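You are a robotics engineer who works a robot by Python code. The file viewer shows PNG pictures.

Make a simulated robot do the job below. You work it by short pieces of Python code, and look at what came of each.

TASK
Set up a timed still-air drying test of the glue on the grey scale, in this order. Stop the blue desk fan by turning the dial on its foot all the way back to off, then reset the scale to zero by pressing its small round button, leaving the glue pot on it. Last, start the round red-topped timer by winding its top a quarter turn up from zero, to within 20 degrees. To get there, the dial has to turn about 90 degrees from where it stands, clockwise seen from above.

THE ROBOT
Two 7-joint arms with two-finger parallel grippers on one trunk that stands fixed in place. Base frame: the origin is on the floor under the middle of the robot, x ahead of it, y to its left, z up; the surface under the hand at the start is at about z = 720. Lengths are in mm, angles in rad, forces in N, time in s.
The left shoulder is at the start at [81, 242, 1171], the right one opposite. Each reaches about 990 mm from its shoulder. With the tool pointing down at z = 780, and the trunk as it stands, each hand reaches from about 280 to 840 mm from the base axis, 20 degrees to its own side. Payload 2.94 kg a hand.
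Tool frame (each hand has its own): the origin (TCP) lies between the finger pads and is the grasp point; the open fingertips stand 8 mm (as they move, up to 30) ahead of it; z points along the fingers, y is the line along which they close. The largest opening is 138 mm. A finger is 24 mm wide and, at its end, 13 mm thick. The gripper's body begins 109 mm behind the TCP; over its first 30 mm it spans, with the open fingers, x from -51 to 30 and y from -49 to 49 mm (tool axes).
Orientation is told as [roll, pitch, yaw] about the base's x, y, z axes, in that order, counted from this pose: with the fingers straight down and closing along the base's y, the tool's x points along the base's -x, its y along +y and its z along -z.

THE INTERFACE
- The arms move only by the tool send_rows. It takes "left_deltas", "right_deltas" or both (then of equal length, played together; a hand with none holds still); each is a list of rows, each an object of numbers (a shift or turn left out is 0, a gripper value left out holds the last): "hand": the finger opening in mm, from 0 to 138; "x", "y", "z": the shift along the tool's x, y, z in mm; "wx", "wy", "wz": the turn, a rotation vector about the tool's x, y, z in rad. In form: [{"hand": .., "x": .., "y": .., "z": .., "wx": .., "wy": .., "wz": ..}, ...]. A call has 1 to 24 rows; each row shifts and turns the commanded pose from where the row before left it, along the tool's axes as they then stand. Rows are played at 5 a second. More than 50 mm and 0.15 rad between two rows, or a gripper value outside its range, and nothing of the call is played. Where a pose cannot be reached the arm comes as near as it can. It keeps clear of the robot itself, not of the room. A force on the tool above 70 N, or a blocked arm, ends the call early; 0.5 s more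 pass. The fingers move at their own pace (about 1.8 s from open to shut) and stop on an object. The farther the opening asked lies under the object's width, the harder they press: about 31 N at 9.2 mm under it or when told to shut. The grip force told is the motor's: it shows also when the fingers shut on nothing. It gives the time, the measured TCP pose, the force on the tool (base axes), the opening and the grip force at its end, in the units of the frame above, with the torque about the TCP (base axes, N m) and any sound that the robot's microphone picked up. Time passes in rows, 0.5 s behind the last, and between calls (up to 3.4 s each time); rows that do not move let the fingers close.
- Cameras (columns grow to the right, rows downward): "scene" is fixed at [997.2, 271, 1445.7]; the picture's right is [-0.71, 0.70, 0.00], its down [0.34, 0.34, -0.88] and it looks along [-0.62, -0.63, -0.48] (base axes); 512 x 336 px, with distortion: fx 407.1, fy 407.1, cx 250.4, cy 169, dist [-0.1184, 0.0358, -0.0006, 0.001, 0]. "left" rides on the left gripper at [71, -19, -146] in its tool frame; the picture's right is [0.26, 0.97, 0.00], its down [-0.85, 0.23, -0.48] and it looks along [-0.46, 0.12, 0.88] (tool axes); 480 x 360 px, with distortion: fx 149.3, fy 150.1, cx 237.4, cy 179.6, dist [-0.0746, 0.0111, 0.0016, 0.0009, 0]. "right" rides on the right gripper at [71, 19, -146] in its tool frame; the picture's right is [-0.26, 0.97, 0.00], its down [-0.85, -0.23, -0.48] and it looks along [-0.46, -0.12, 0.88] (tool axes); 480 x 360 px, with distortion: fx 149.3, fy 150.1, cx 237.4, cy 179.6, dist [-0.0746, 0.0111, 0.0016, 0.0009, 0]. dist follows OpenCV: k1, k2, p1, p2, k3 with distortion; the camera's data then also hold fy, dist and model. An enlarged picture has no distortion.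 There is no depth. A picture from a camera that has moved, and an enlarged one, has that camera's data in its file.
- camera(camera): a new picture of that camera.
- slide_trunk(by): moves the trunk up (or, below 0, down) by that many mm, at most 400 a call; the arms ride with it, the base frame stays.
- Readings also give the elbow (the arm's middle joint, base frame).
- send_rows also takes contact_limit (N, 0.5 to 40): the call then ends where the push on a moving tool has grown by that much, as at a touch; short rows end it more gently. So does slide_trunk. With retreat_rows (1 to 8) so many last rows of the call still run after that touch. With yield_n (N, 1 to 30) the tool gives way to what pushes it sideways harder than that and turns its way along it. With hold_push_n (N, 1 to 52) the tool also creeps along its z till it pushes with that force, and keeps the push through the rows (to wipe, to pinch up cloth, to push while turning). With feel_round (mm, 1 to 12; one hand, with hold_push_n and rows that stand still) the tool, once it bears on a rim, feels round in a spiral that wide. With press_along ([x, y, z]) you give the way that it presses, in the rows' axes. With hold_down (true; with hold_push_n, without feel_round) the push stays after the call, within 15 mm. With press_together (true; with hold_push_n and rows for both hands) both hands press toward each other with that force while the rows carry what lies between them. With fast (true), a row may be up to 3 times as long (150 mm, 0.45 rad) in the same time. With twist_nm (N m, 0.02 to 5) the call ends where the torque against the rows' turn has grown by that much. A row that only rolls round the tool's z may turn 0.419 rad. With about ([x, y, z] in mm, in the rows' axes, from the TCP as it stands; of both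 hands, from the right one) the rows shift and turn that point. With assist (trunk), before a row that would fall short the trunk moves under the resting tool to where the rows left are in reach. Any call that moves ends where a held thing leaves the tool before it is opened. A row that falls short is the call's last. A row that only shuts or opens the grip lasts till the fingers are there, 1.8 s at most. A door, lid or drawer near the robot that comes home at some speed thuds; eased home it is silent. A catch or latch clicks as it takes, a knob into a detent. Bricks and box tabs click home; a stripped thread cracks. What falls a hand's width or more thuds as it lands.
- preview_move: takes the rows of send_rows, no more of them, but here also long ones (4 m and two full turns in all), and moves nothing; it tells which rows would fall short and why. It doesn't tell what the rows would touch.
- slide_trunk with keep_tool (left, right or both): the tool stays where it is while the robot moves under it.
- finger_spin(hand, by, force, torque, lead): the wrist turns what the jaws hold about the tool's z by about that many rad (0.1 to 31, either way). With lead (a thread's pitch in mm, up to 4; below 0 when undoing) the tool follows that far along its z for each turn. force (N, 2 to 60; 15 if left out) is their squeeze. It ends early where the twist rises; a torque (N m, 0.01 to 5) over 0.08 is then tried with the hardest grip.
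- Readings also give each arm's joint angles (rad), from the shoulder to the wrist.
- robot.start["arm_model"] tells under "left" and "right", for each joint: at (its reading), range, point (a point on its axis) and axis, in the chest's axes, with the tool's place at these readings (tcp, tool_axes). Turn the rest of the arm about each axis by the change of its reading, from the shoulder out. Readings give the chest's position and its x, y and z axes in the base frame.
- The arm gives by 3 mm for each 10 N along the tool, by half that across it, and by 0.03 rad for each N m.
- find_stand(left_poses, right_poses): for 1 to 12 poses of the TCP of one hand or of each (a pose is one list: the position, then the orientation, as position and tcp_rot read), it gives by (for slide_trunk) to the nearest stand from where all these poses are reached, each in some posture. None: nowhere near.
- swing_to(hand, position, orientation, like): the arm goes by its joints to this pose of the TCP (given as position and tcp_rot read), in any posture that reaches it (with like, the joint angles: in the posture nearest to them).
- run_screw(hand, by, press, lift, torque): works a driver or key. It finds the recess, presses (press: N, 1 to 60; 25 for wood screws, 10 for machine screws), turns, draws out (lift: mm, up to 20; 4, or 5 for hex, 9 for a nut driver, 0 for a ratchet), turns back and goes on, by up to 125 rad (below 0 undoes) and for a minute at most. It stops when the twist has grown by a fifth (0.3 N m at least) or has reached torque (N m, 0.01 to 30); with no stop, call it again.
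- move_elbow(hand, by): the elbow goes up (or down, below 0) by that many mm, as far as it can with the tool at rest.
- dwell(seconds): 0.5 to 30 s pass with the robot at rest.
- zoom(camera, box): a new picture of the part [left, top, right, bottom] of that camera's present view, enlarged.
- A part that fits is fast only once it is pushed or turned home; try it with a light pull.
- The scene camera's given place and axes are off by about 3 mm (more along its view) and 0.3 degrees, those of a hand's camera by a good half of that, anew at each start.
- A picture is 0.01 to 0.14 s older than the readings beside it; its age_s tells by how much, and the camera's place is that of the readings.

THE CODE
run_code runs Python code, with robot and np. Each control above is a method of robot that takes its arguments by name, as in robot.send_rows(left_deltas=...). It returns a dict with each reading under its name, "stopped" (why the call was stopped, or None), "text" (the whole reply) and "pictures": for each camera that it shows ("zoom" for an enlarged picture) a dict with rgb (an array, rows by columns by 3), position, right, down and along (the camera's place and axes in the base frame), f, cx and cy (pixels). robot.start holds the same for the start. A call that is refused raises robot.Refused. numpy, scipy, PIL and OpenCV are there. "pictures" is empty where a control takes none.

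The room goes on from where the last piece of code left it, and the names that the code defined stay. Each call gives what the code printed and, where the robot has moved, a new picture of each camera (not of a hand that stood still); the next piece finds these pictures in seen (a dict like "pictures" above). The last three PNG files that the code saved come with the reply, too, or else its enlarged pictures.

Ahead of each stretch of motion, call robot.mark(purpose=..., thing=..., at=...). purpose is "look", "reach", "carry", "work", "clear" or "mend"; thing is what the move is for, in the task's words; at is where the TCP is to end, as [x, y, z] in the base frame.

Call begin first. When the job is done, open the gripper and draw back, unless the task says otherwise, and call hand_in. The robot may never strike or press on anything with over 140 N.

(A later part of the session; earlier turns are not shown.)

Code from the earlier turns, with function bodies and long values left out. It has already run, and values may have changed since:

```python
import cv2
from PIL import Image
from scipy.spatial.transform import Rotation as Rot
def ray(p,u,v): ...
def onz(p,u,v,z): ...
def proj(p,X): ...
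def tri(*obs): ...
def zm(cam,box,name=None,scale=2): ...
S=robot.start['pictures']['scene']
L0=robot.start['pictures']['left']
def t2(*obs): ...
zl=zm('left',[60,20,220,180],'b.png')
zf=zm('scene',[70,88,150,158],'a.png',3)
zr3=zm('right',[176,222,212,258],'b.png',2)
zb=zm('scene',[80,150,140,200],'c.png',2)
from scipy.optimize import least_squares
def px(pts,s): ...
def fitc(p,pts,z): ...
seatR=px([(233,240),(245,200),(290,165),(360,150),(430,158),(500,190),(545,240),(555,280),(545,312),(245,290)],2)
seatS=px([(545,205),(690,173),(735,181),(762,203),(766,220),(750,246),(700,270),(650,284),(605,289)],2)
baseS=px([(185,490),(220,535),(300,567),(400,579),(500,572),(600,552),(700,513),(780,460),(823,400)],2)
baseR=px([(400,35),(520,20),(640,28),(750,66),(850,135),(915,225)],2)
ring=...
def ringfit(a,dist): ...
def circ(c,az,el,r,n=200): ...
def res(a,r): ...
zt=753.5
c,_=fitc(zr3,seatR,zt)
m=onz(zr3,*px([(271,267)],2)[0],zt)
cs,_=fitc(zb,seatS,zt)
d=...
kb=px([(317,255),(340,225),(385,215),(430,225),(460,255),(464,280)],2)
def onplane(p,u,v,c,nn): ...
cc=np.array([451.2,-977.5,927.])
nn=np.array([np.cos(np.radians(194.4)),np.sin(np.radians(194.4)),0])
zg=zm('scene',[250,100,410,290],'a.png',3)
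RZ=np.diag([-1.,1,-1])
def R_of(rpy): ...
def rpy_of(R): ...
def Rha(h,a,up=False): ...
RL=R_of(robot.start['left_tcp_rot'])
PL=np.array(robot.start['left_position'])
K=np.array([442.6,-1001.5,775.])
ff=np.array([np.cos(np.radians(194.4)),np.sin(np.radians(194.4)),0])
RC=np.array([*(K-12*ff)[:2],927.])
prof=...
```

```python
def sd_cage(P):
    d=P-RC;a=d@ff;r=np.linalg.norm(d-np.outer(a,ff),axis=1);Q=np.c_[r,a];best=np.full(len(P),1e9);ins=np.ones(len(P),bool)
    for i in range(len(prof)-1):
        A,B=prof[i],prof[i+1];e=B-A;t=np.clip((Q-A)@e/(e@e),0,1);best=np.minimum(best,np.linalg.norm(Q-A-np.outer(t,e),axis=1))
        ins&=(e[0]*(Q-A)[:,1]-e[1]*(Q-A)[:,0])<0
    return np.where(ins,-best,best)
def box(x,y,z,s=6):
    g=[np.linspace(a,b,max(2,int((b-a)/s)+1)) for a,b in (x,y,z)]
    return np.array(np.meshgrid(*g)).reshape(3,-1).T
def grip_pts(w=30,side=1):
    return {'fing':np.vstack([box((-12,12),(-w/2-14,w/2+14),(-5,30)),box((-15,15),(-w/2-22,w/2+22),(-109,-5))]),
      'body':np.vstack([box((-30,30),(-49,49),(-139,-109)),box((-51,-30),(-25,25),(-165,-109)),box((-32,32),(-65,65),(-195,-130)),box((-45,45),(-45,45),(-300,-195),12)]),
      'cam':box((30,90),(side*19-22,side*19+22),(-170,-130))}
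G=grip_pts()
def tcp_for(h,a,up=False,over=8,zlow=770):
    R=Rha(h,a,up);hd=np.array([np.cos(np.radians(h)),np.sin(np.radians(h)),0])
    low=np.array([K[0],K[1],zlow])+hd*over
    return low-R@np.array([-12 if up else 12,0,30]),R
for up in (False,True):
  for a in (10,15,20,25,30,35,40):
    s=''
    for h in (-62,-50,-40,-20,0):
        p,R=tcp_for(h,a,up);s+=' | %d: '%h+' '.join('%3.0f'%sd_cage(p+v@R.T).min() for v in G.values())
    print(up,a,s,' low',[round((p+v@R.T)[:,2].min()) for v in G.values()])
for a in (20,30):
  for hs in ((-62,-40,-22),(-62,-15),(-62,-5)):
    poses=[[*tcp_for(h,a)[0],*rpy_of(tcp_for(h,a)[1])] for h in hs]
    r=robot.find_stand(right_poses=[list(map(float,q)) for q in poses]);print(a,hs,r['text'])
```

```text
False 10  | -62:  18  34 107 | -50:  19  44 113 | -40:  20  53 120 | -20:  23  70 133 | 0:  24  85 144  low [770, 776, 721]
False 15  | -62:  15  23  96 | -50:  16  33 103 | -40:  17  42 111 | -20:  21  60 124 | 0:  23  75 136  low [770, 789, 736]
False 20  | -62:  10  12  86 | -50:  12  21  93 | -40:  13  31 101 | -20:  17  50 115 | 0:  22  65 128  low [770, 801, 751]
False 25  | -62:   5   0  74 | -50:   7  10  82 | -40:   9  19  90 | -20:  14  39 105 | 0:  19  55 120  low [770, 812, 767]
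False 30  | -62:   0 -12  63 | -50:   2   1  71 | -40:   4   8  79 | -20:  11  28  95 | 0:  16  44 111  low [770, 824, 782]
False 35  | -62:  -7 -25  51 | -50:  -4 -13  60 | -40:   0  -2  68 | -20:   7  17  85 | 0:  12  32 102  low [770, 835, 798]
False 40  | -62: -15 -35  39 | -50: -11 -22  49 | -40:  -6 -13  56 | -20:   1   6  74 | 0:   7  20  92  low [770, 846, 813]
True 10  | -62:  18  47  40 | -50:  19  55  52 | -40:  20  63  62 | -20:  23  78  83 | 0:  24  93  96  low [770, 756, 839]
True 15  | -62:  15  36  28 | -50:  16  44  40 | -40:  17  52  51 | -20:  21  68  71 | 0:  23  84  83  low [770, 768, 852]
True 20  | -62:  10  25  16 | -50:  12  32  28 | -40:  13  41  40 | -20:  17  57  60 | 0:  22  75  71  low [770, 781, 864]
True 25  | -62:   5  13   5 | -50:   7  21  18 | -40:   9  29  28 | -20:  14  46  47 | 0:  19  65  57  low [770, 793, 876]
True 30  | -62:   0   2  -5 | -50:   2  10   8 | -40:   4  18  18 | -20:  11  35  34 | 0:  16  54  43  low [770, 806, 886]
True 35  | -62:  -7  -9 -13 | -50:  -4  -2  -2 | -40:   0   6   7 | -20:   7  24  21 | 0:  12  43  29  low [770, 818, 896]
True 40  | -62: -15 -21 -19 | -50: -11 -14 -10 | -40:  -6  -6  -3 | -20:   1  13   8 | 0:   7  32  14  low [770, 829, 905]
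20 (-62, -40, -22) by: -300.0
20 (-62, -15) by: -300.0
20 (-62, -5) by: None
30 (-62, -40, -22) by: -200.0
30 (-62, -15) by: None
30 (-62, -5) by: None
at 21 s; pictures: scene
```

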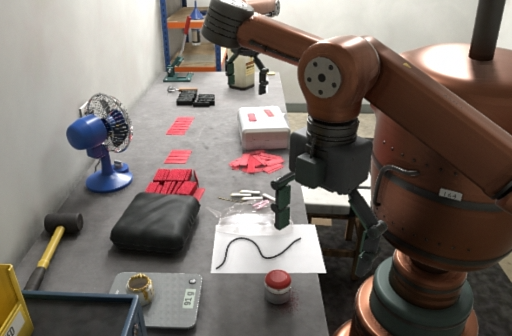

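```python
z1=zm('scene',[108,157,132,175],'a.png',2)
z2=zm('right',[183,228,201,246],'b.png',2)
im=Image.open('a.png').convert('RGB');a=np.array(im)
for az in (14,-5,-22,-40,-62,-103):
    q=proj(z1,[437.9+27*np.cos(np.radians(az)),-979.5+27*np.sin(np.radians(az)),753.5])*2;cv2.circle(a,tuple(int(x) for x in q),3,(255,0,0),-1);print(az,q)
Image.fromarray(a).save('a.png')
z3=zm('scene',[300,30,512,336],'c.png',2)
```

```text
14 [313.235 457.662]
-5 [272.289 434.473]
-22 [255.588 407.554]
-40 [259.909 375.534]
-62 [294.638 336.074]
-103 [424.404 279.506]
at 25 s; pictures: b.png, a.png, c.png
```

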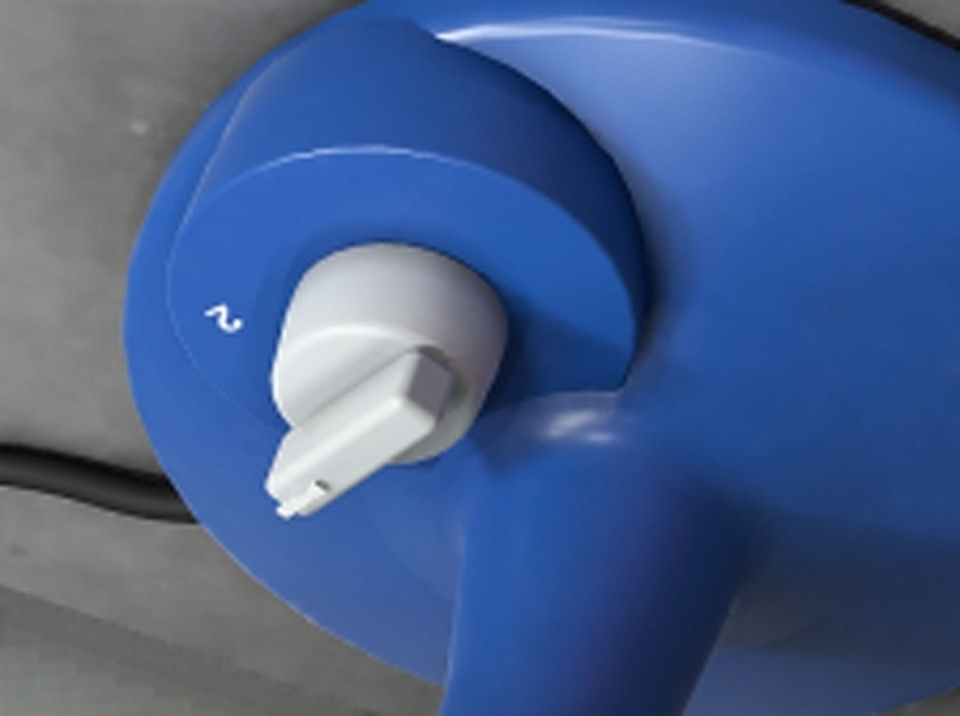

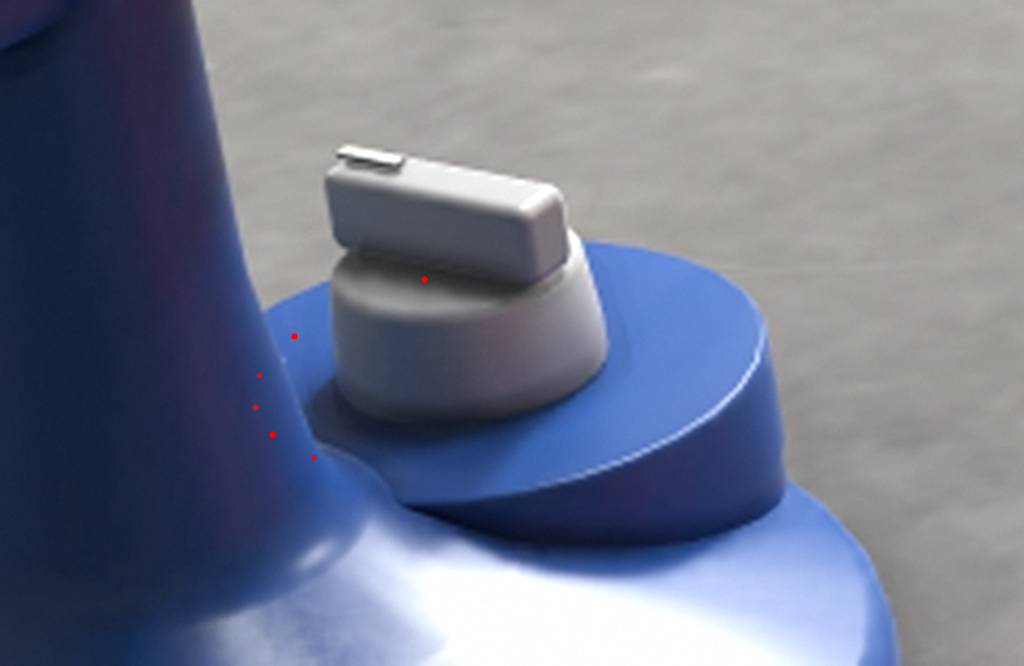

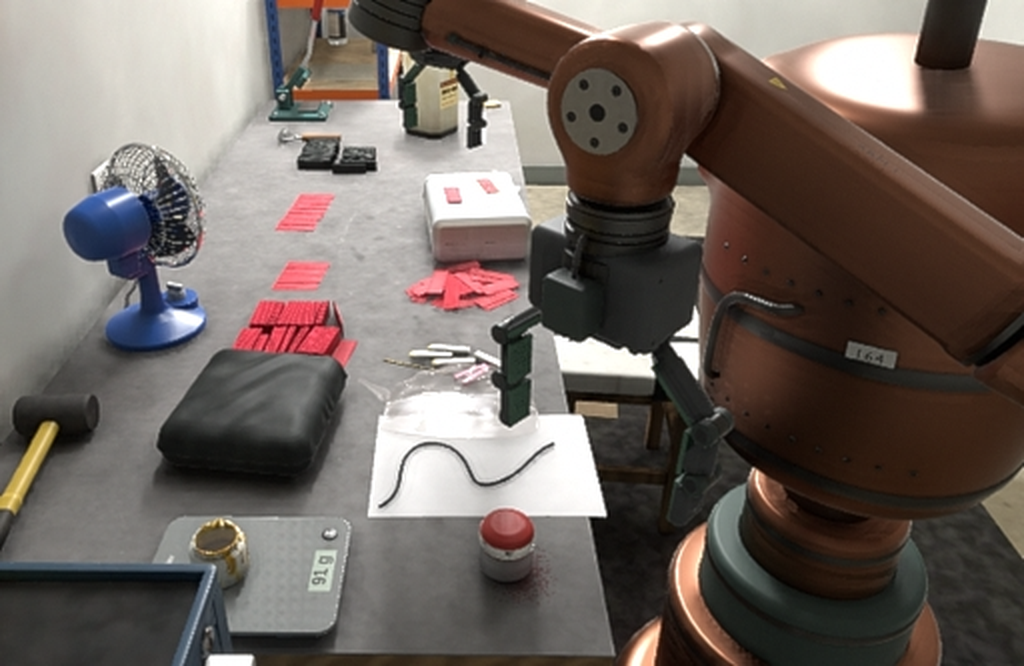

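```python
def plane_n(p,a,b,s=2):
    a,b=px([a,b],s);n=np.cross(ray(p,*a)[1],ray(p,*b)[1]);return n/np.linalg.norm(n)
for e1 in (((330,172),(525,212)),((345,248),(530,283))):
  for e2 in (((268,482),(403,395)),((300,515),(440,425))):
    d=np.cross(plane_n(z1,*e1),plane_n(z2,*e2));d/=np.linalg.norm(d);d*=np.sign(d[0]);print(np.degrees(np.arctan2(d[1],d[0])),np.degrees(np.arcsin(d[2])))
def topview(p,c,z,half=50,s=8):
    n=int(2*half*s);g=(np.arange(n)-n/2)/s
    X=np.stack([c[0]-g[:,None]+0*g[None,:],c[1]-g[None,:]+0*g[:,None],np.full((n,n),z)],-1)-p['position']
    w=X@p['along'];u=p['f']*(X@p['right'])/w+p['cx'];v=p.get('fy',p['f'])*(X@p['down'])/w+p['cy']
    return cv2.remap(p['rgb'],u.astype('f4'),v.astype('f4'),cv2.INTER_CUBIC)
a=topview(z2,K,753.5);b=topview(z1,[437.9,-979.5],753.5)
for im in (a,b): cv2.circle(im,(400,400),int(34.5*8),(255,255,0),1);cv2.circle(im,(400,400),16*8,(255,255,0),1)
Image.fromarray(np.hstack([a,b])).save('a.png')
Image.fromarray(np.hstack([topview(z2,K,779.5),topview(z1,[437.9,-979.5],779.5)])).save('b.png')
```

```text
-66.00274382718034 -0.03170148346124799
-65.88918796167593 0.0427097718706727
-65.55353231392405 -0.7499226938858919
-65.43181535700218 -0.6708745724202574
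at 25 s; pictures: a.png, b.png
```

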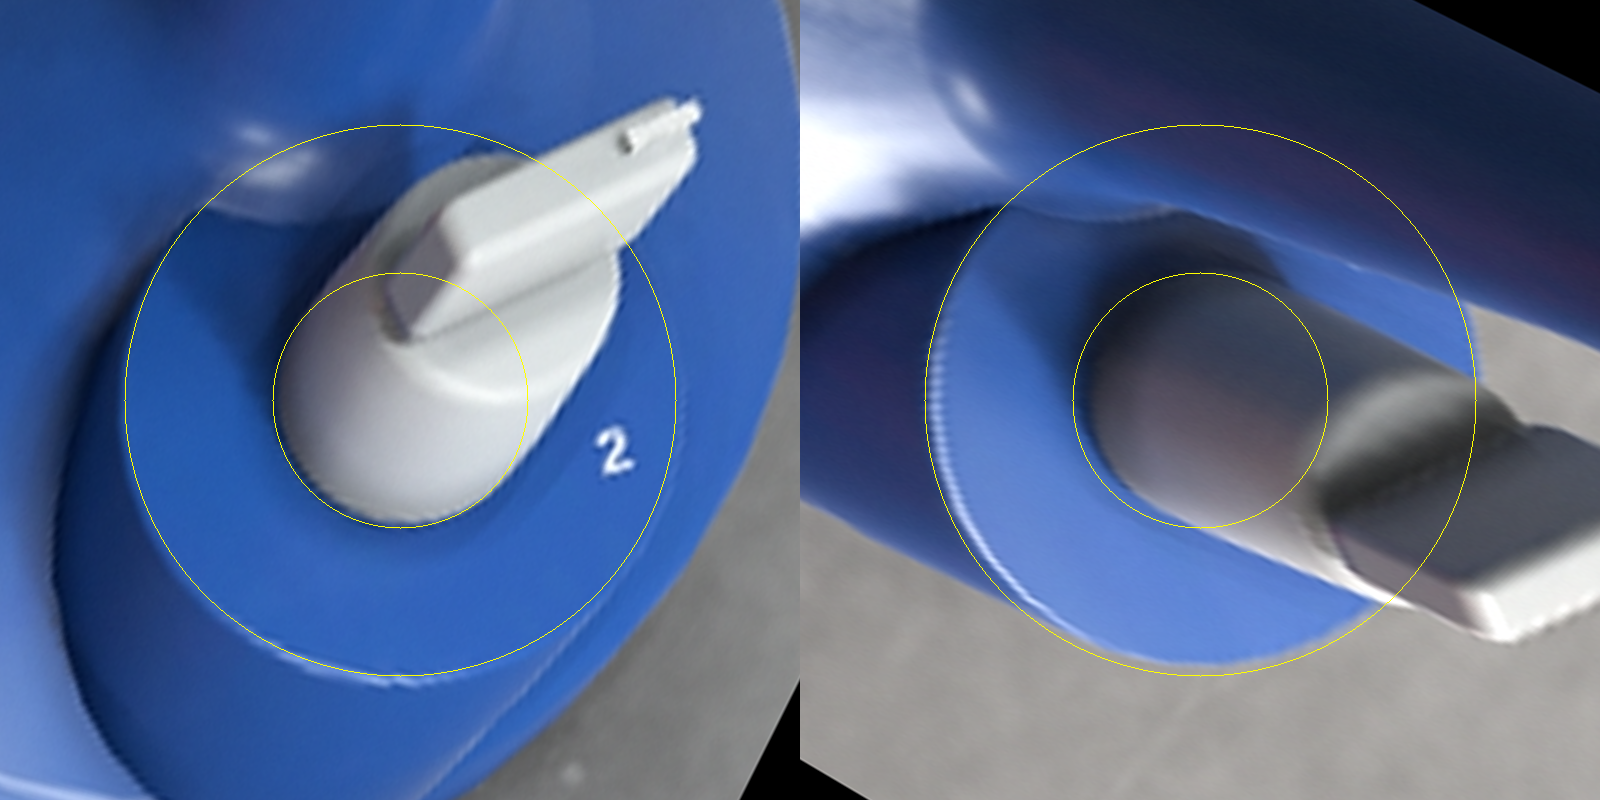

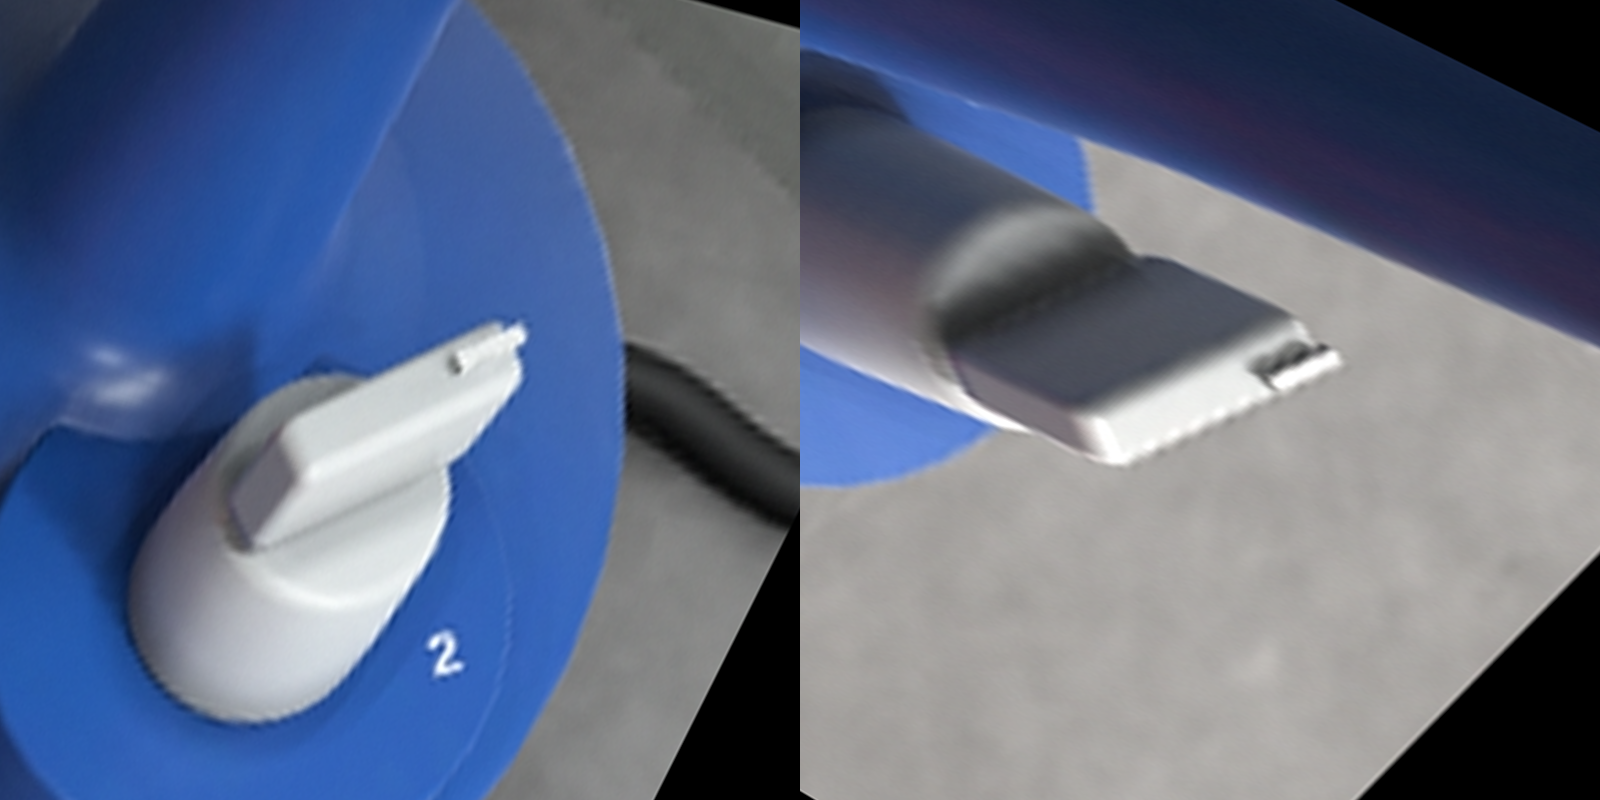

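```python
def axdist(p,u,v,c):
    o,d=ray(p,u,v);t=((c-o[:2])@d[:2])/(d[:2]@d[:2]);X=o+t*d;return X.round(),round(np.linalg.norm(X[:2]-c))
for q in ((1135,330),(1113,450),(1125,620),(1160,715),(1185,745),(1120,850),(1060,900)):
    print(q,axdist(S,*px([q],3)[0],np.array([20.,0])))
print('table corner',onz(zl,*px([(915,316)],2)[0],720),onz(zl,*px([(590,535)],2)[0],720))
print('cart',tri((S,137.5,295),(L0,102,217)),tri((S,137.5,295),(L0,148,243)))
zc=zm('left',[20,120,280,330],'a.png',2)
for up in (True,False):
  for a in (15,20,25):
    s=''
    for h in (-66,-25,-20,-15,-10,-5):
        p,R=tcp_for(h,a,up,over=6)
        r=robot.find_stand(right_poses=[[float(x) for x in (*p,*rpy_of(R))]]);s+=' %d:%s'%(h,r['by'])
    print(up,a,s)
```

```text
(1135, 330) (array([ 112., -180., 1099.]), 203)
(1113, 450) (array([ 114., -183.,  989.]), 206)
(1125, 620) (array([  93., -155.,  816.]), 171)
(1160, 715) (array([  67., -113.,  713.]), 123)
(1185, 745) (array([ 53., -87., 682.]), 94)
(1120, 850) (array([  72., -122.,  532.]), 133)
(1060, 900) (array([ 100., -165.,  448.]), 184)
table corner [467.179 -31.884 720.   ] [ 681.201 -250.78   720.   ]
cart (array([ 795.011, -220.187,  967.97 ]), [27.604356470382758, 27.604356470382672]) (array([ 820.425, -136.719, 1008.807]), [4.920131112166361, 4.920131112166484])
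True 15  -66:-200.0 -25:-300.0 -20:-300.0 -15:-300.0 -10:None -5:None
True 20  -66:-200.0 -25:-300.0 -20:-300.0 -15:-300.0 -10:None -5:None
True 25  -66:-200.0 -25:-200.0 -20:-200.0 -15:-300.0 -10:None -5:None
False 15  -66:-200.0 -25:-300.0 -20:-300.0 -15:-300.0 -10:None -5:None
False 20  -66:-200.0 -25:-300.0 -20:-300.0 -15:-300.0 -10:None -5:None
False 25  -66:-200.0 -25:-200.0 -20:-200.0 -15:-300.0 -10:None -5:None
at 39 s; pictures: scene, a.png
```

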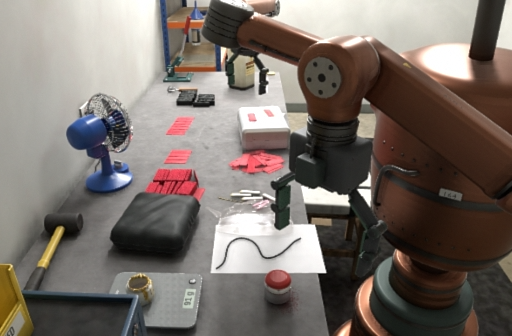

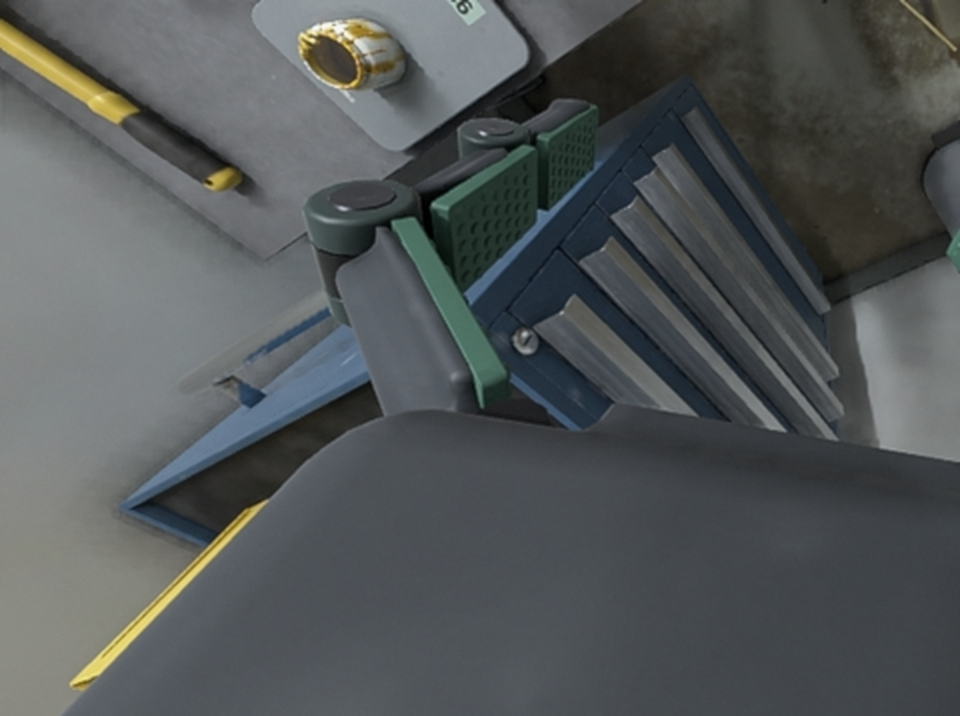

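```python
AM=robot.start['arm_model']
def fk(side,q,cp,cR,allp=False):
    m=AM[side];T=np.eye(4);pts=[]
    for i in range(7):
        a=np.array(m['axis'][i]);a/=np.linalg.norm(a);p=np.array(m['point'][i]);Rr=Rot.from_rotvec(a*(q[i]-m['at'][i])).as_matrix()
        pts.append(cp+cR@(T[:3,:3]@p+T[:3,3]))
        E=np.eye(4);E[:3,:3]=Rr;E[:3,3]=p-Rr@p;T=T@E
    P=cp+cR@(T[:3,:3]@np.array(m['tcp'])+T[:3,3]);R=cR@T[:3,:3]@np.array(m['tool_axes']).T
    return (P,R,np.array(pts)) if allp else (P,R)
def chest(r): return np.array(r['chest position']),np.array(r['chest axes']).T
cp0,cR0=chest(robot.start)
print(fk('right',robot.start['right_joint angles'],cp0,cR0,True))
def ik(side,P,R,q0,cp,cR,w=0.5):
    rg=np.array(AM[side]['range'])
    def f(q):
        p,r=fk(side,q,cp,cR);return np.r_[p-P,300*Rot.from_matrix(R@r.T).as_rotvec(),w*(q-q0)]
    s=least_squares(f,np.clip(q0,rg[:,0]+1e-3,rg[:,1]-1e-3),bounds=(rg[:,0],rg[:,1]));return s.x,np.linalg.norm(s.fun[:6])
def rows_to(P0,R0,poses):
    rows=[]
    for P,R,*h in poses:
        d=R0.T@(P-P0);w=Rot.from_matrix(R0.T@R).as_rotvec()
        row=dict(x=float(d[0]),y=float(d[1]),z=float(d[2]),wx=float(w[0]),wy=float(w[1]),wz=float(w[2]))
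        if h and h[0] is not None: row['hand']=float(h[0])
        rows.append(row);P0,R0=P,R
    return rows
def pose(r,side): return np.array(r[side+'_position'],float),R_of(r[side+'_tcp_rot'])
pg,Rg=tcp_for(-62,17,True,over=6)
Ps=pg-Rg[:,2]*140+[0,0,300];print(pg,Ps,rpy_of(Rg))
P0,R0_=pose(robot.start,'right')
rv=Rot.from_matrix(Rg@R0_.T).as_rotvec();print(rv,np.linalg.norm(rv))
q=np.array(robot.start['right_joint angles'])
path=[(P0+(Ps-P0)*s,Rot.from_rotvec(rv*s).as_matrix()@R0_) for s in np.linspace(0,1,19)[1:]]
for P,R in path:
    q,e=ik('right',P,R,q,cp0,cR0);print(q,round(e,1),fk('right',q,cp0,cR0,True)[2][[3,5]].round().ravel())
print(robot.preview_move(right_deltas=rows_to(P0,R0_,path))['text'])
cp1=cp0-[0,0,300]
for h in (-66,-50,-35,-20,-15,-12):
    P,R=tcp_for(h,17,True,over=6);q,e=ik('right',P,R,q,cp1,cR0);print(h,q,round(e,1),fk('right',q,cp1,cR0,True)[2][[3,5]].round().ravel())
```

```text
(array([  78.066, -688.798, 1041.168]), array([[-1.   ,  0.002,  0.002],
       [ 0.002,  1.   ,  0.002],
       [-0.002,  0.002, -1.   ]]), array([[  55.597, -175.499, 1152.602],
       [  79.088, -241.007, 1177.604],
       [ 167.322, -299.593, 1214.957],
       [ 354.445, -461.691, 1306.51 ],
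       [ 265.106, -533.965, 1311.567],
       [  77.495, -689.266, 1298.223],
       [  77.57 , -689.244, 1243.237]]))
[ 433.595 -984.564  790.247] [ 370.741 -866.353 1131.179] [-0.     1.274  2.059]
[-1.282  0.771  1.734] 2.289942084873724
[1.874 0.895 1.541 2.142 1.251 1.471 0.369] 0.0 [ 372. -441. 1302.  106. -681. 1306.]
[1.865 0.828 1.549 2.168 1.306 1.42  0.306] 0.0 [ 387. -421. 1296.  130. -671. 1308.]
[1.854 0.764 1.56  2.193 1.368 1.369 0.238] 0.0 [ 400. -402. 1289.  152. -661. 1308.]
[1.84  0.705 1.574 2.216 1.437 1.32  0.164] 0.0 [ 411. -384. 1280.  173. -651. 1307.]
[1.823 0.65  1.59  2.238 1.515 1.274 0.083] 0.0 [ 421. -367. 1269.  191. -641. 1304.]
[ 1.802  0.6    1.608  2.257  1.601  1.233 -0.004] 0.0 [ 429. -353. 1258.  206. -631. 1300.]
[ 1.776  0.554  1.627  2.273  1.698  1.2   -0.097] 0.0 [ 436. -340. 1244.  220. -622. 1295.]
[ 1.744  0.515  1.647  2.285  1.803  1.176 -0.195] 0.0 [ 441. -330. 1228.  231. -615. 1288.]
[ 1.706  0.481  1.666  2.293  1.916  1.162 -0.296] 0.0 [ 445. -323. 1210.  240. -609. 1281.]
[ 1.661  0.454  1.683  2.295  2.035  1.16  -0.398] 0.0 [ 447. -318. 1190.  247. -604. 1272.]
[ 1.611  0.434  1.699  2.292  2.157  1.167 -0.498] 0.0 [ 448. -317. 1168.  253. -602. 1264.]
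[ 1.557  0.42   1.712  2.281  2.279  1.182 -0.594] 0.0 [ 447. -318. 1147.  256. -601. 1255.]
[ 1.501  0.413  1.723  2.264  2.4    1.203 -0.687] 0.0 [ 444. -323. 1125.  258. -603. 1245.]
[ 1.444  0.414  1.732  2.239  2.519  1.227 -0.775] 0.0 [ 439. -329. 1104.  259. -607. 1236.]
[ 1.387  0.421  1.739  2.205  2.635  1.253 -0.86 ] 0.0 [ 433. -338. 1084.  259. -614. 1228.]
[ 1.331  0.435  1.745  2.163  2.746  1.28  -0.942] 0.0 [ 425. -349. 1066.  258. -623. 1220.]
[ 1.277  0.455  1.748  2.112  2.853  1.305 -1.023] 0.0 [ 416. -362. 1050.  257. -635. 1213.]
[ 1.768  0.566  2.03   2.06   2.862  1.11  -1.696] 2.9 [ 436. -346. 1229.  255. -650. 1210.]
every row is in reach
-66 [ 1.447  0.672  1.986  1.544  2.862  0.812 -1.348] 3.8 [ 411. -416.  831.  336. -760.  869.]
-50 [ 1.53   0.855  2.123  1.495  2.862  1.111 -1.673] 0.0 [ 385. -462.  877.  272. -798.  865.]
-35 [ 1.444  1.02   2.166  1.332  2.795  1.376 -1.73 ] 0.0 [ 341. -513.  872.  226. -849.  865.]
-20 [ 1.297  1.214  2.281  1.023  2.71   1.539 -1.758] 0.0 [ 275. -565.  864.  194. -911.  865.]
-15 [ 1.212  1.291  2.365  0.865  2.672  1.56  -1.755] 0.0 [ 244. -582.  860.  187. -933.  865.]
-12 [ 1.135  1.344  2.445  0.743  2.643  1.557 -1.746] 0.0 [ 221. -592.  857.  183. -946.  865.]
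at 41 s; pictures: scene
```

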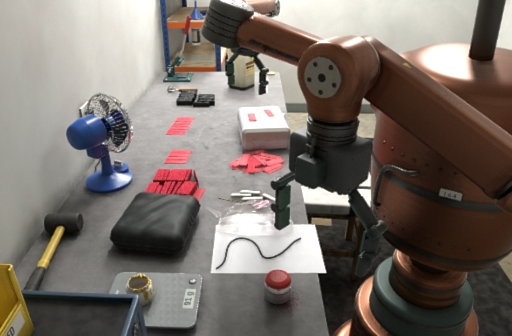

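```python
def ik_el(side,P,R,q0,cp,cR,ez):
    rg=np.array(AM[side]['range'])
    def f(q):
        p,r,pts=fk(side,q,cp,cR,True);return np.r_[p-P,300*Rot.from_matrix(R@r.T).as_rotvec(),0.05*(pts[3][2]-ez),0.1*(q-q0)]
    s=least_squares(f,np.clip(q0,rg[:,0]+1e-3,rg[:,1]-1e-3),bounds=(rg[:,0],rg[:,1]));return s.x,np.linalg.norm(s.fun[:6])
for name,(P,R) in (('stand',(Ps-[0,0,300],Rg)),('-66',tcp_for(-66,17,True,over=6)),('-40',tcp_for(-40,17,True,over=6)),('-14',tcp_for(-14,17,True,over=6))):
    q=np.array([1.768,0.566,2.03,2.06,2.8,1.11,-1.696])
    for ez in (880,930,980,1030,1080):
        q,e=ik_el('right',P,R,q,cp1,cR0,ez);print(name,ez,q,round(e,1),fk('right',q,cp1,cR0,True)[2][3].round())
zp=zm('right',[190,160,350,280],'a.png',2)
zq=zm('scene',[100,160,220,260],'b.png',2)
```

```text
stand 880 [ 1.696  0.546  1.993  2.061  2.862  1.143 -1.612] 3.1 [ 439. -347.  903.]
stand 930 [ 1.77   0.567  2.031  2.06   2.862  1.109 -1.698] 2.9 [ 436. -346.  930.]
stand 980 [ 1.843  0.591  2.066  2.059  2.862  1.075 -1.785] 3.2 [ 431. -346.  957.]
stand 1030 [ 1.905  0.614  2.093  2.057  2.862  1.046 -1.857] 3.7 [ 425. -347.  980.]
stand 1080 [ 1.954  0.634  2.114  2.055  2.862  1.023 -1.915] 4.4 [ 418. -349.  997.]
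-66 880 [ 1.504  0.688  2.031  1.543  2.862  0.787 -1.429] 4.0 [ 413. -415.  850.]
-66 930 [ 1.554  0.705  2.069  1.541  2.862  0.765 -1.501] 4.5 [ 414. -415.  868.]
-66 980 [ 1.596  0.721  2.1    1.539  2.862  0.746 -1.562] 5.1 [ 413. -415.  883.]
-66 1030 [ 1.631  0.735  2.125  1.538  2.862  0.731 -1.612] 5.7 [ 412. -416.  895.]
-66 1080 [ 1.66   0.748  2.146  1.536  2.862  0.717 -1.654] 6.4 [ 411. -417.  906.]
-40 880 [ 1.498  0.969  2.158  1.403  2.804  1.291 -1.733] 0.0 [ 357. -496.  880.]
-40 930 [ 1.664  1.035  2.239  1.422  2.683  1.226 -1.89 ] 0.0 [ 348. -499.  930.]
-40 980 [ 1.847  1.12   2.314  1.437  2.565  1.133 -2.057] 0.0 [ 326. -505.  980.]
-40 1030 [ 2.08   1.239  2.384  1.449  2.441  0.992 -2.256] 0.0 [ 283. -517. 1030.]
-40 1080 [ 2.665  1.504  2.389  1.447  2.292  0.638 -2.682] 0.0 [ 162. -552. 1075.]
-14 880 [ 1.288  1.345  2.452  0.856  2.52   1.536 -1.82 ] 0.0 [ 237. -585.  880.]
-14 930 [ 1.482  1.431  2.566  0.9    2.251  1.455 -1.938] 0.1 [ 226. -586.  919.]
-14 980 [ 1.499  1.435  2.566  0.907  2.237  1.45  -1.945] 0.7 [ 226. -585.  922.]
-14 1030 [ 1.517  1.439  2.566  0.915  2.223  1.445 -1.953] 1.3 [ 225. -585.  925.]
-14 1080 [ 1.535  1.443  2.566  0.923  2.208  1.439 -1.962] 1.9 [ 225. -585.  928.]
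at 44 s; pictures: a.png, b.png
```

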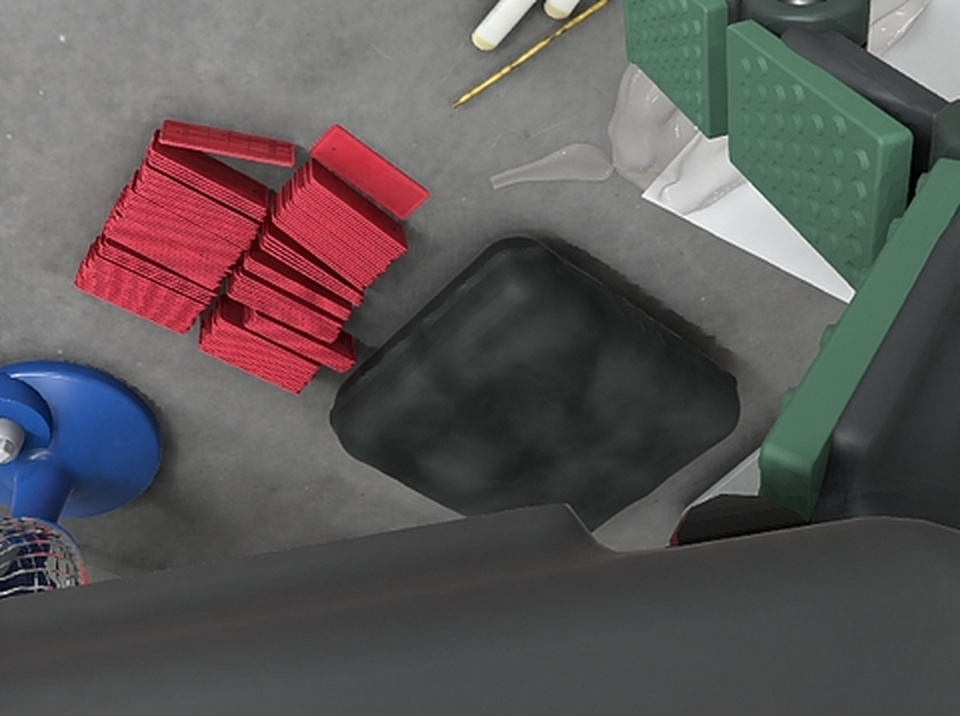

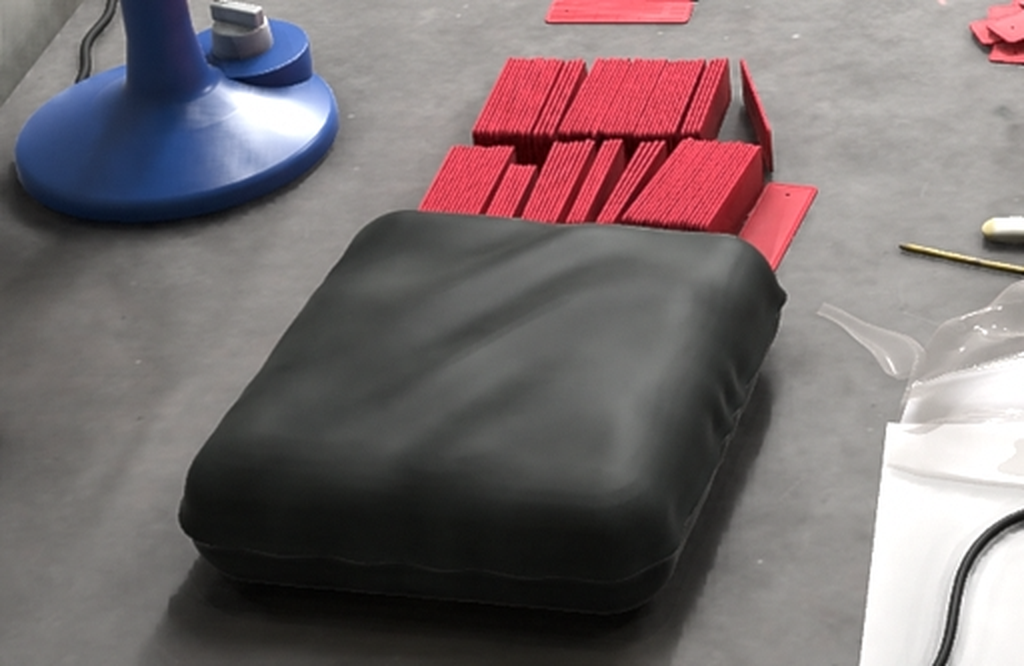

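```python
for name,(P,R) in (('stand',(Ps-[0,0,300],Rg)),('-66',tcp_for(-66,17,True,over=6)),('-40',tcp_for(-40,17,True,over=6)),('-14',tcp_for(-14,17,True,over=6))):
    q=np.array([1.768,0.566,2.03,2.06,-0.3,-1.11,1.45])
    for ez in (900,980,1060):
        q,e=ik_el('right',P,R,q,cp1,cR0,ez);print(name,ez,q,round(e,1),fk('right',q,cp1,cR0,True)[2][3].round())
q0=np.array(robot.start['right_joint angles'])
qs,e=ik_el('right',Ps,Rg,np.array([2,0.7,2.03,2.06,-0.3,-1.11,1.3]),cp0,cR0,1330);print(qs,e)
for s in np.linspace(0,1,11):
    p,r,pts=fk('right',q0+(qs-q0)*s,cp0,cR0,True);u=(Ps-P0)/np.linalg.norm(Ps-P0);d=p-P0
    print(p.round(),r[:,2],round(np.linalg.norm(d-u*np.clip(d@u,0,np.linalg.norm(Ps-P0)))),pts[3].round())
print(tri((zq,*px([(508,58)],2)[0]),(zp,*px([(75,287)],2)[0])),tri((zq,*px([(817,187)],2)[0]),(zp,*px([(335,124)],2)[0])))
```

```text
stand 900 [ 1.659  0.548  1.656  1.907 -0.543 -1.143  1.921] 0.0 [ 438. -351.  900.]
stand 980 [ 1.877  0.616  1.77   1.896 -0.581 -1.04   1.681] 0.0 [ 423. -351.  980.]
stand 1060 [ 2.114  0.717  1.876  1.888 -0.594 -0.926  1.402] 0.0 [ 385. -363. 1060.]
-66 900 [ 1.615  0.74   1.823  1.373 -0.598 -0.716  2.029] 0.0 [ 410. -420.  900.]
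-66 980 [ 1.852  0.858  2.005  1.363 -0.611 -0.604  1.677] 0.0 [ 385. -433.  980.]
-66 1060 [ 2.157  1.067  2.199  1.368 -0.51  -0.489  1.109] 0.0 [ 316. -469. 1060.]
-40 900 [ 1.524  0.993  1.845  1.25  -0.391 -1.267  1.748] 0.0 [ 352. -500.  900.]
-40 980 [ 1.815  1.129  2.025  1.192 -0.663 -1.124  1.499] 0.0 [ 320. -511.  980.]
-40 1060 [ 2.368  1.42   2.254  1.109 -1.138 -0.768  1.166] 0.0 [ 206. -545. 1060.]
-14 900 [ 1.292  1.385  2.045  0.618 -0.357 -1.493  1.674] 0.0 [ 222. -590.  900.]
-14 980 [ 1.56   1.57   2.566  0.489 -1.097 -1.304  1.539] 0.3 [ 181. -598.  942.]
-14 1060 [ 1.573  1.571  2.566  0.495 -1.108 -1.302  1.535] 0.8 [ 181. -597.  943.]
[ 2.021  0.674  1.837  1.891 -0.593 -0.97   1.514] 4.507529646968692e-05
[  78. -689. 1041.] [ 0.002  0.002 -1.   ] 4 [ 354. -462. 1307.]
[  26. -682. 1036.] [-0.284  0.051 -0.958] 54 [ 361. -452. 1309.]
[ -19. -690. 1051.] [-0.544  0.03  -0.839] 99 [ 367. -443. 1311.]
[ -49. -716. 1081.] [-0.741 -0.071 -0.668] 136 [ 372. -433. 1313.]
[ -56. -758. 1117.] [-0.844 -0.245 -0.476] 168 [ 378. -422. 1316.]
[ -34. -809. 1152.] [-0.833 -0.465 -0.299] 197 [ 383. -412. 1318.]
[  17. -860. 1177.] [-0.703 -0.691 -0.168] 215 [ 387. -401. 1320.]
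[  93. -900. 1187.] [-0.471 -0.877 -0.101] 204 [ 392. -391. 1323.]
[ 185. -918. 1181.] [-0.17  -0.98  -0.107] 162 [ 396. -380. 1325.]
[ 282. -908. 1161.] [ 0.154 -0.972 -0.177] 92 [ 399. -368. 1328.]
[ 371. -866. 1131.] [ 0.449 -0.844 -0.292] 0 [ 402. -357. 1330.]
(array([ 329.283, -898.232,  741.857]), [6.274078962013265, 6.274078962013337]) (array([ 268.612, -701.545,  714.666]), [4.9594165536510015, 4.9594165536510415])
at 44 s; pictures: none, as the robot has not moved
```

```python
fl=lambda v:[float(x) for x in v]
robot.mark(purpose='reach',thing='dial on the foot of the blue desk fan',at=fl(Ps))
try:
    r=robot.swing_to(hand='right',position=fl(Ps),orientation=fl(rpy_of(Rg)),like=fl(qs));print(r['text'])
except robot.Refused as e: print('refused',e)
```

```text
refused it found no way there; nothing moved
at 45 s; pictures: scene
```

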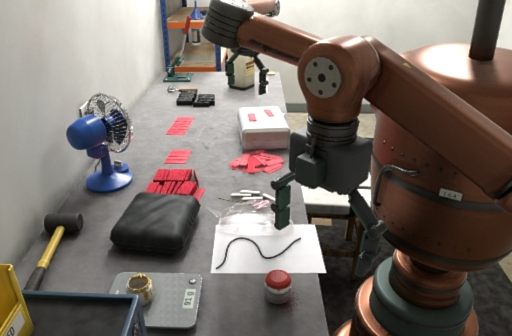

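```python
def dev(Pt,Rt,ez=1330):
    qs,e=ik_el('right',Pt,Rt,np.array([2,0.7,2.03,2.06,-0.3,-1.11,1.3]),cp0,cR0,ez);m=0;zl_=1e9
    u=(Pt-P0)/np.linalg.norm(Pt-P0)
    for s in np.linspace(0,1,21):
        p,r=fk('right',q0+(qs-q0)*s,cp0,cR0);d=p-P0;m=max(m,np.linalg.norm(d-u*np.clip(d@u,0,np.linalg.norm(Pt-P0))));zl_=min(zl_,p[2])
    return qs,round(e,1),round(m),round(zl_)
for pt in ((371,-866,1131),(340,-900,1131),(320,-900,1131),(300,-920,1131),(320,-920,1140)):
    for h,a in ((-62,17),(-66,17),(-66,25),(-72,20)):
        print(pt,h,a,dev(np.array(pt,float),Rha(h,a,True)))
```

```text
(371, -866, 1131) -62 17 (array([ 2.021,  0.673,  1.838,  1.892, -0.593, -0.97 ,  1.514]), np.float64(0.0), 214, 1036)
(371, -866, 1131) -66 17 (array([ 2.028,  0.638,  1.85 ,  1.894, -0.587, -0.868,  1.542]), np.float64(0.0), 201, 1035)
(371, -866, 1131) -66 25 (array([ 2.024,  0.635,  1.804,  1.793, -0.871, -0.836,  1.801]), np.float64(0.0), 219, 1037)
(371, -866, 1131) -72 20 (array([ 2.036,  0.59 ,  1.855,  1.844, -0.717, -0.69 ,  1.713]), np.float64(0.0), 189, 1035)
(340, -900, 1131) -62 17 (array([ 2.006,  0.792,  1.823,  1.815, -0.607, -1.012,  1.501]), np.float64(0.0), 232, 1036)
(340, -900, 1131) -66 17 (array([ 2.011,  0.755,  1.834,  1.823, -0.599, -0.916,  1.527]), np.float64(0.0), 220, 1036)
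(340, -900, 1131) -66 25 (array([ 2.007,  0.75 ,  1.788,  1.724, -0.866, -0.882,  1.771]), np.float64(0.0), 234, 1037)
(340, -900, 1131) -72 20 (array([ 2.017,  0.703,  1.835,  1.784, -0.715, -0.745,  1.684]), np.float64(0.0), 206, 1036)
(320, -900, 1131) -62 17 (array([ 2.002,  0.818,  1.804,  1.836, -0.609, -1.063,  1.488]), np.float64(0.0), 239, 1036)
(320, -900, 1131) -66 17 (array([ 2.006,  0.78 ,  1.814,  1.847, -0.599, -0.969,  1.513]), np.float64(0.0), 226, 1036)
(320, -900, 1131) -66 25 (array([ 2.003,  0.774,  1.767,  1.751, -0.853, -0.932,  1.742]), np.float64(0.0), 240, 1037)
(320, -900, 1131) -72 20 (array([ 2.013,  0.725,  1.814,  1.813, -0.705, -0.799,  1.66 ]), np.float64(0.0), 213, 1036)
(300, -920, 1131) -62 17 (array([ 1.996,  0.892,  1.798,  1.782, -0.62 , -1.082,  1.482]), np.float64(0.0), 248, 1036)
(300, -920, 1131) -66 17 (array([ 1.999,  0.853,  1.807,  1.797, -0.609, -0.991,  1.506]), np.float64(0.0), 236, 1036)
(300, -920, 1131) -66 25 (array([ 1.995,  0.846,  1.76 ,  1.701, -0.854, -0.954,  1.729]), np.float64(0.0), 248, 1037)
(300, -920, 1131) -72 20 (array([ 2.004,  0.796,  1.805,  1.769, -0.708, -0.826,  1.647]), np.float64(0.0), 223, 1036)
(320, -920, 1140) -62 17 (array([ 1.998,  0.855,  1.794,  1.759, -0.635, -1.037,  1.525]), np.float64(0.0), 244, 1037)
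(320, -920, 1140) -66 17 (array([ 2.002,  0.818,  1.804,  1.771, -0.63 , -0.943,  1.552]), np.float64(0.0), 233, 1036)
(320, -920, 1140) -66 25 (array([ 1.998,  0.815,  1.759,  1.671, -0.884, -0.915,  1.786]), np.float64(0.0), 246, 1037)
(320, -920, 1140) -72 20 (array([ 2.007,  0.765,  1.805,  1.736, -0.744, -0.778,  1.706]), np.float64(0.0), 220, 1036)
at 45 s; pictures: none, as the robot has not moved
```

```python
for pt in ((375,-840,1131),(365,-815,1140),(380,-820,1150),(350,-800,1150)):
    for h,a in ((-66,17),(-66,12),(-70,17),(-74,17)):
        for ez in (1290,1330):
            qs_,e,m,zl_=dev(np.array(pt,float),Rha(h,a,True),ez);print(pt,h,a,ez,qs_,m)
```

```text
(375, -840, 1131) -66 17 1290 [ 1.928  0.522  1.789  1.97  -0.593 -0.928  1.684] 213
(375, -840, 1131) -66 17 1330 [ 2.039  0.57   1.846  1.97  -0.578 -0.878  1.54 ] 193
(375, -840, 1131) -66 12 1290 [ 1.93   0.528  1.833  2.023 -0.423 -0.955  1.541] 201
(375, -840, 1131) -66 12 1330 [ 2.04   0.583  1.888  2.024 -0.401 -0.926  1.386] 184
(375, -840, 1131) -70 17 1290 [ 1.937  0.489  1.803  1.96  -0.611 -0.817  1.73 ] 200
(375, -840, 1131) -70 17 1330 [ 2.046  0.538  1.861  1.963 -0.576 -0.769  1.572] 180
(375, -840, 1131) -74 17 1290 [ 1.945  0.459  1.818  1.941 -0.64  -0.702  1.786] 188
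(375, -840, 1131) -74 17 1330 [ 2.053  0.51   1.879  1.949 -0.58  -0.657  1.609] 167
(365, -815, 1140) -66 17 1290 [ 1.937  0.469  1.749  2.054 -0.615 -0.973  1.698] 214
(365, -815, 1140) -66 17 1330 [ 2.046  0.512  1.805  2.054 -0.601 -0.921  1.562] 193
(365, -815, 1140) -66 12 1290 [ 1.939  0.474  1.794  2.107 -0.449 -0.996  1.563] 201
(365, -815, 1140) -66 12 1330 [ 2.047  0.524  1.848  2.109 -0.428 -0.966  1.417] 183
(365, -815, 1140) -70 17 1290 [ 1.946  0.433  1.764  2.044 -0.635 -0.859  1.746] 201
(365, -815, 1140) -70 17 1330 [ 2.055  0.478  1.822  2.047 -0.602 -0.809  1.597] 180
(365, -815, 1140) -74 17 1290 [ 1.956  0.401  1.782  2.025 -0.664 -0.742  1.803] 188
(365, -815, 1140) -74 17 1330 [ 2.063  0.448  1.842  2.032 -0.61  -0.694  1.638] 167
(380, -820, 1150) -66 17 1290 [ 1.939  0.457  1.739  2.006 -0.651 -0.929  1.752] 216
(380, -820, 1150) -66 17 1330 [ 2.048  0.498  1.799  2.006 -0.636 -0.873  1.614] 195
(380, -820, 1150) -66 12 1290 [ 1.942  0.458  1.781  2.061 -0.48  -0.946  1.609] 203
(380, -820, 1150) -66 12 1330 [ 2.05   0.507  1.839  2.063 -0.456 -0.912  1.459] 184
(380, -820, 1150) -70 17 1290 [ 1.948  0.423  1.755  1.993 -0.678 -0.815  1.805] 203
(380, -820, 1150) -70 17 1330 [ 2.057  0.466  1.817  1.996 -0.645 -0.76   1.655] 182
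(380, -820, 1150) -74 17 1290 [ 1.957  0.393  1.774  1.971 -0.719 -0.698  1.872] 191
(380, -820, 1150) -74 17 1330 [ 2.065  0.438  1.838  1.977 -0.663 -0.644  1.704] 169
(350, -800, 1150) -66 17 1290 [ 1.938  0.449  1.704  2.113 -0.642 -1.028  1.711] 221
(350, -800, 1150) -66 17 1330 [ 2.047  0.487  1.758  2.113 -0.632 -0.973  1.582] 199
(350, -800, 1150) -66 12 1290 [ 1.941  0.452  1.749  2.166 -0.482 -1.048  1.585] 208
(350, -800, 1150) -66 12 1330 [ 2.049  0.497  1.8    2.167 -0.465 -1.013  1.446] 189
(350, -800, 1150) -70 17 1290 [ 1.948  0.41   1.72   2.103 -0.662 -0.913  1.758] 207
(350, -800, 1150) -70 17 1330 [ 2.057  0.45   1.776  2.106 -0.636 -0.859  1.619] 186
(350, -800, 1150) -74 17 1290 [ 1.959  0.376  1.738  2.086 -0.692 -0.794  1.815] 194
(350, -800, 1150) -74 17 1330 [ 2.066  0.417  1.797  2.091 -0.646 -0.741  1.663] 172
at 45 s; pictures: none, as the robot has not moved
```

```python
Ps=np.array([374.,-845,1135]);Rs=Rha(-68,17,True)
qs,e,m,zl_=dev(Ps,Rs,1350);print(qs,e,m)
robot.mark(purpose='reach',thing='dial on the foot of the blue desk fan',at=fl(Ps))
try:
    r=robot.swing_to(hand='right',position=fl(Ps),orientation=fl(rpy_of(Rs)),like=fl(qs));print(r['text'])
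except robot.Refused as e: print('refused',e)
```

```text
[ 2.098  0.591  1.872  1.952 -0.575 -0.798  1.489] 0.0 180
time: 50.3
left_position: [589.1, 0.4, 1066.1]
left_tcp_rot: [0.001, 0.0, 0.001]
left_wrist_force: [0.1, 0.3, -0.9]
left_moment: [0.01, 0.0, 0.03]
left_opening: 137.8
left_grasp_force: 0.1
left_joint angles: [1.573, 0.536, -0.819, 1.67, 1.587, -2.011, 1.443]
left_elbow: [453.1, 297.7, 1174.4]
right_position: [374.8, -845.4, 1135.7]
right_tcp_rot: [-0.003, 1.274, 1.951]
right_wrist_force: [-0.6, -0.2, -0.4]
right_moment: [-0.01, 0.04, -0.01]
right_opening: 138.2
right_grasp_force: 0.2
right_joint angles: [2.1, 0.595, 1.876, 1.957, -0.565, -0.801, 1.477]
right_elbow: [405.2, -317.2, 1351.0]
trunk travel left (down, up): [-325.0, 409.0]
chest position: [36.3, -0.9, 1157.6]
chest axes: [[0.9947, 0.0001, -0.1028], [0.0, 1.0, 0.0004], [0.1028, -0.0004, 0.9947]]
at 51 s; pictures: scene, right
```

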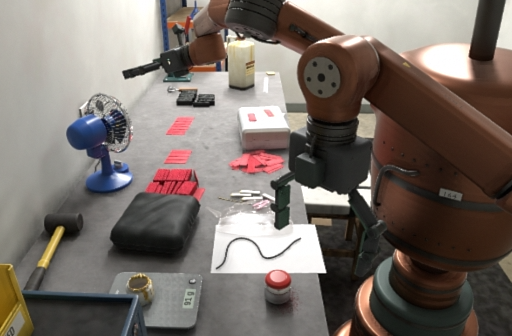

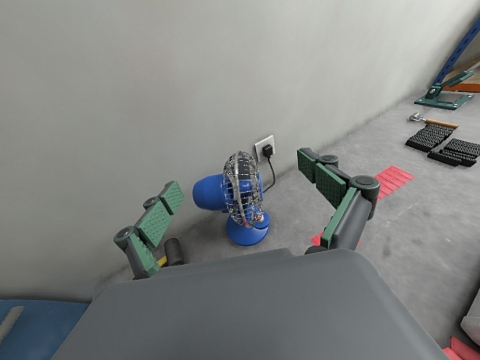

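```python
y1=zm('right',[185,140,295,255],'a.png',2)
y2=zm('scene',[115,25,230,100],'b.png',2)
y3=zm('right',[232,200,280,240],'c.png',2)
Pr,Rr=pose(r,'right')
for q in ([71,19,-146],[0,-69,8],[-51,0,-109],[30,0,-109]): print(q,proj(y2,Pr+Rr@q)*2)
print(proj(y3,[442.6,-1001.5,779.5])*2,proj(y3,[442.6,-1001.5,753.5])*2)
```

```text
[71, 19, -146] [525.508  54.619]
[0, -69, 8] [ 99.849 413.747]
[-51, 0, -109] [529.464 445.985]
[30, 0, -109] [449.475 212.539]
[503.777 217.349] [523.352 282.05 ]
at 54 s; pictures: a.png, b.png, c.png
```

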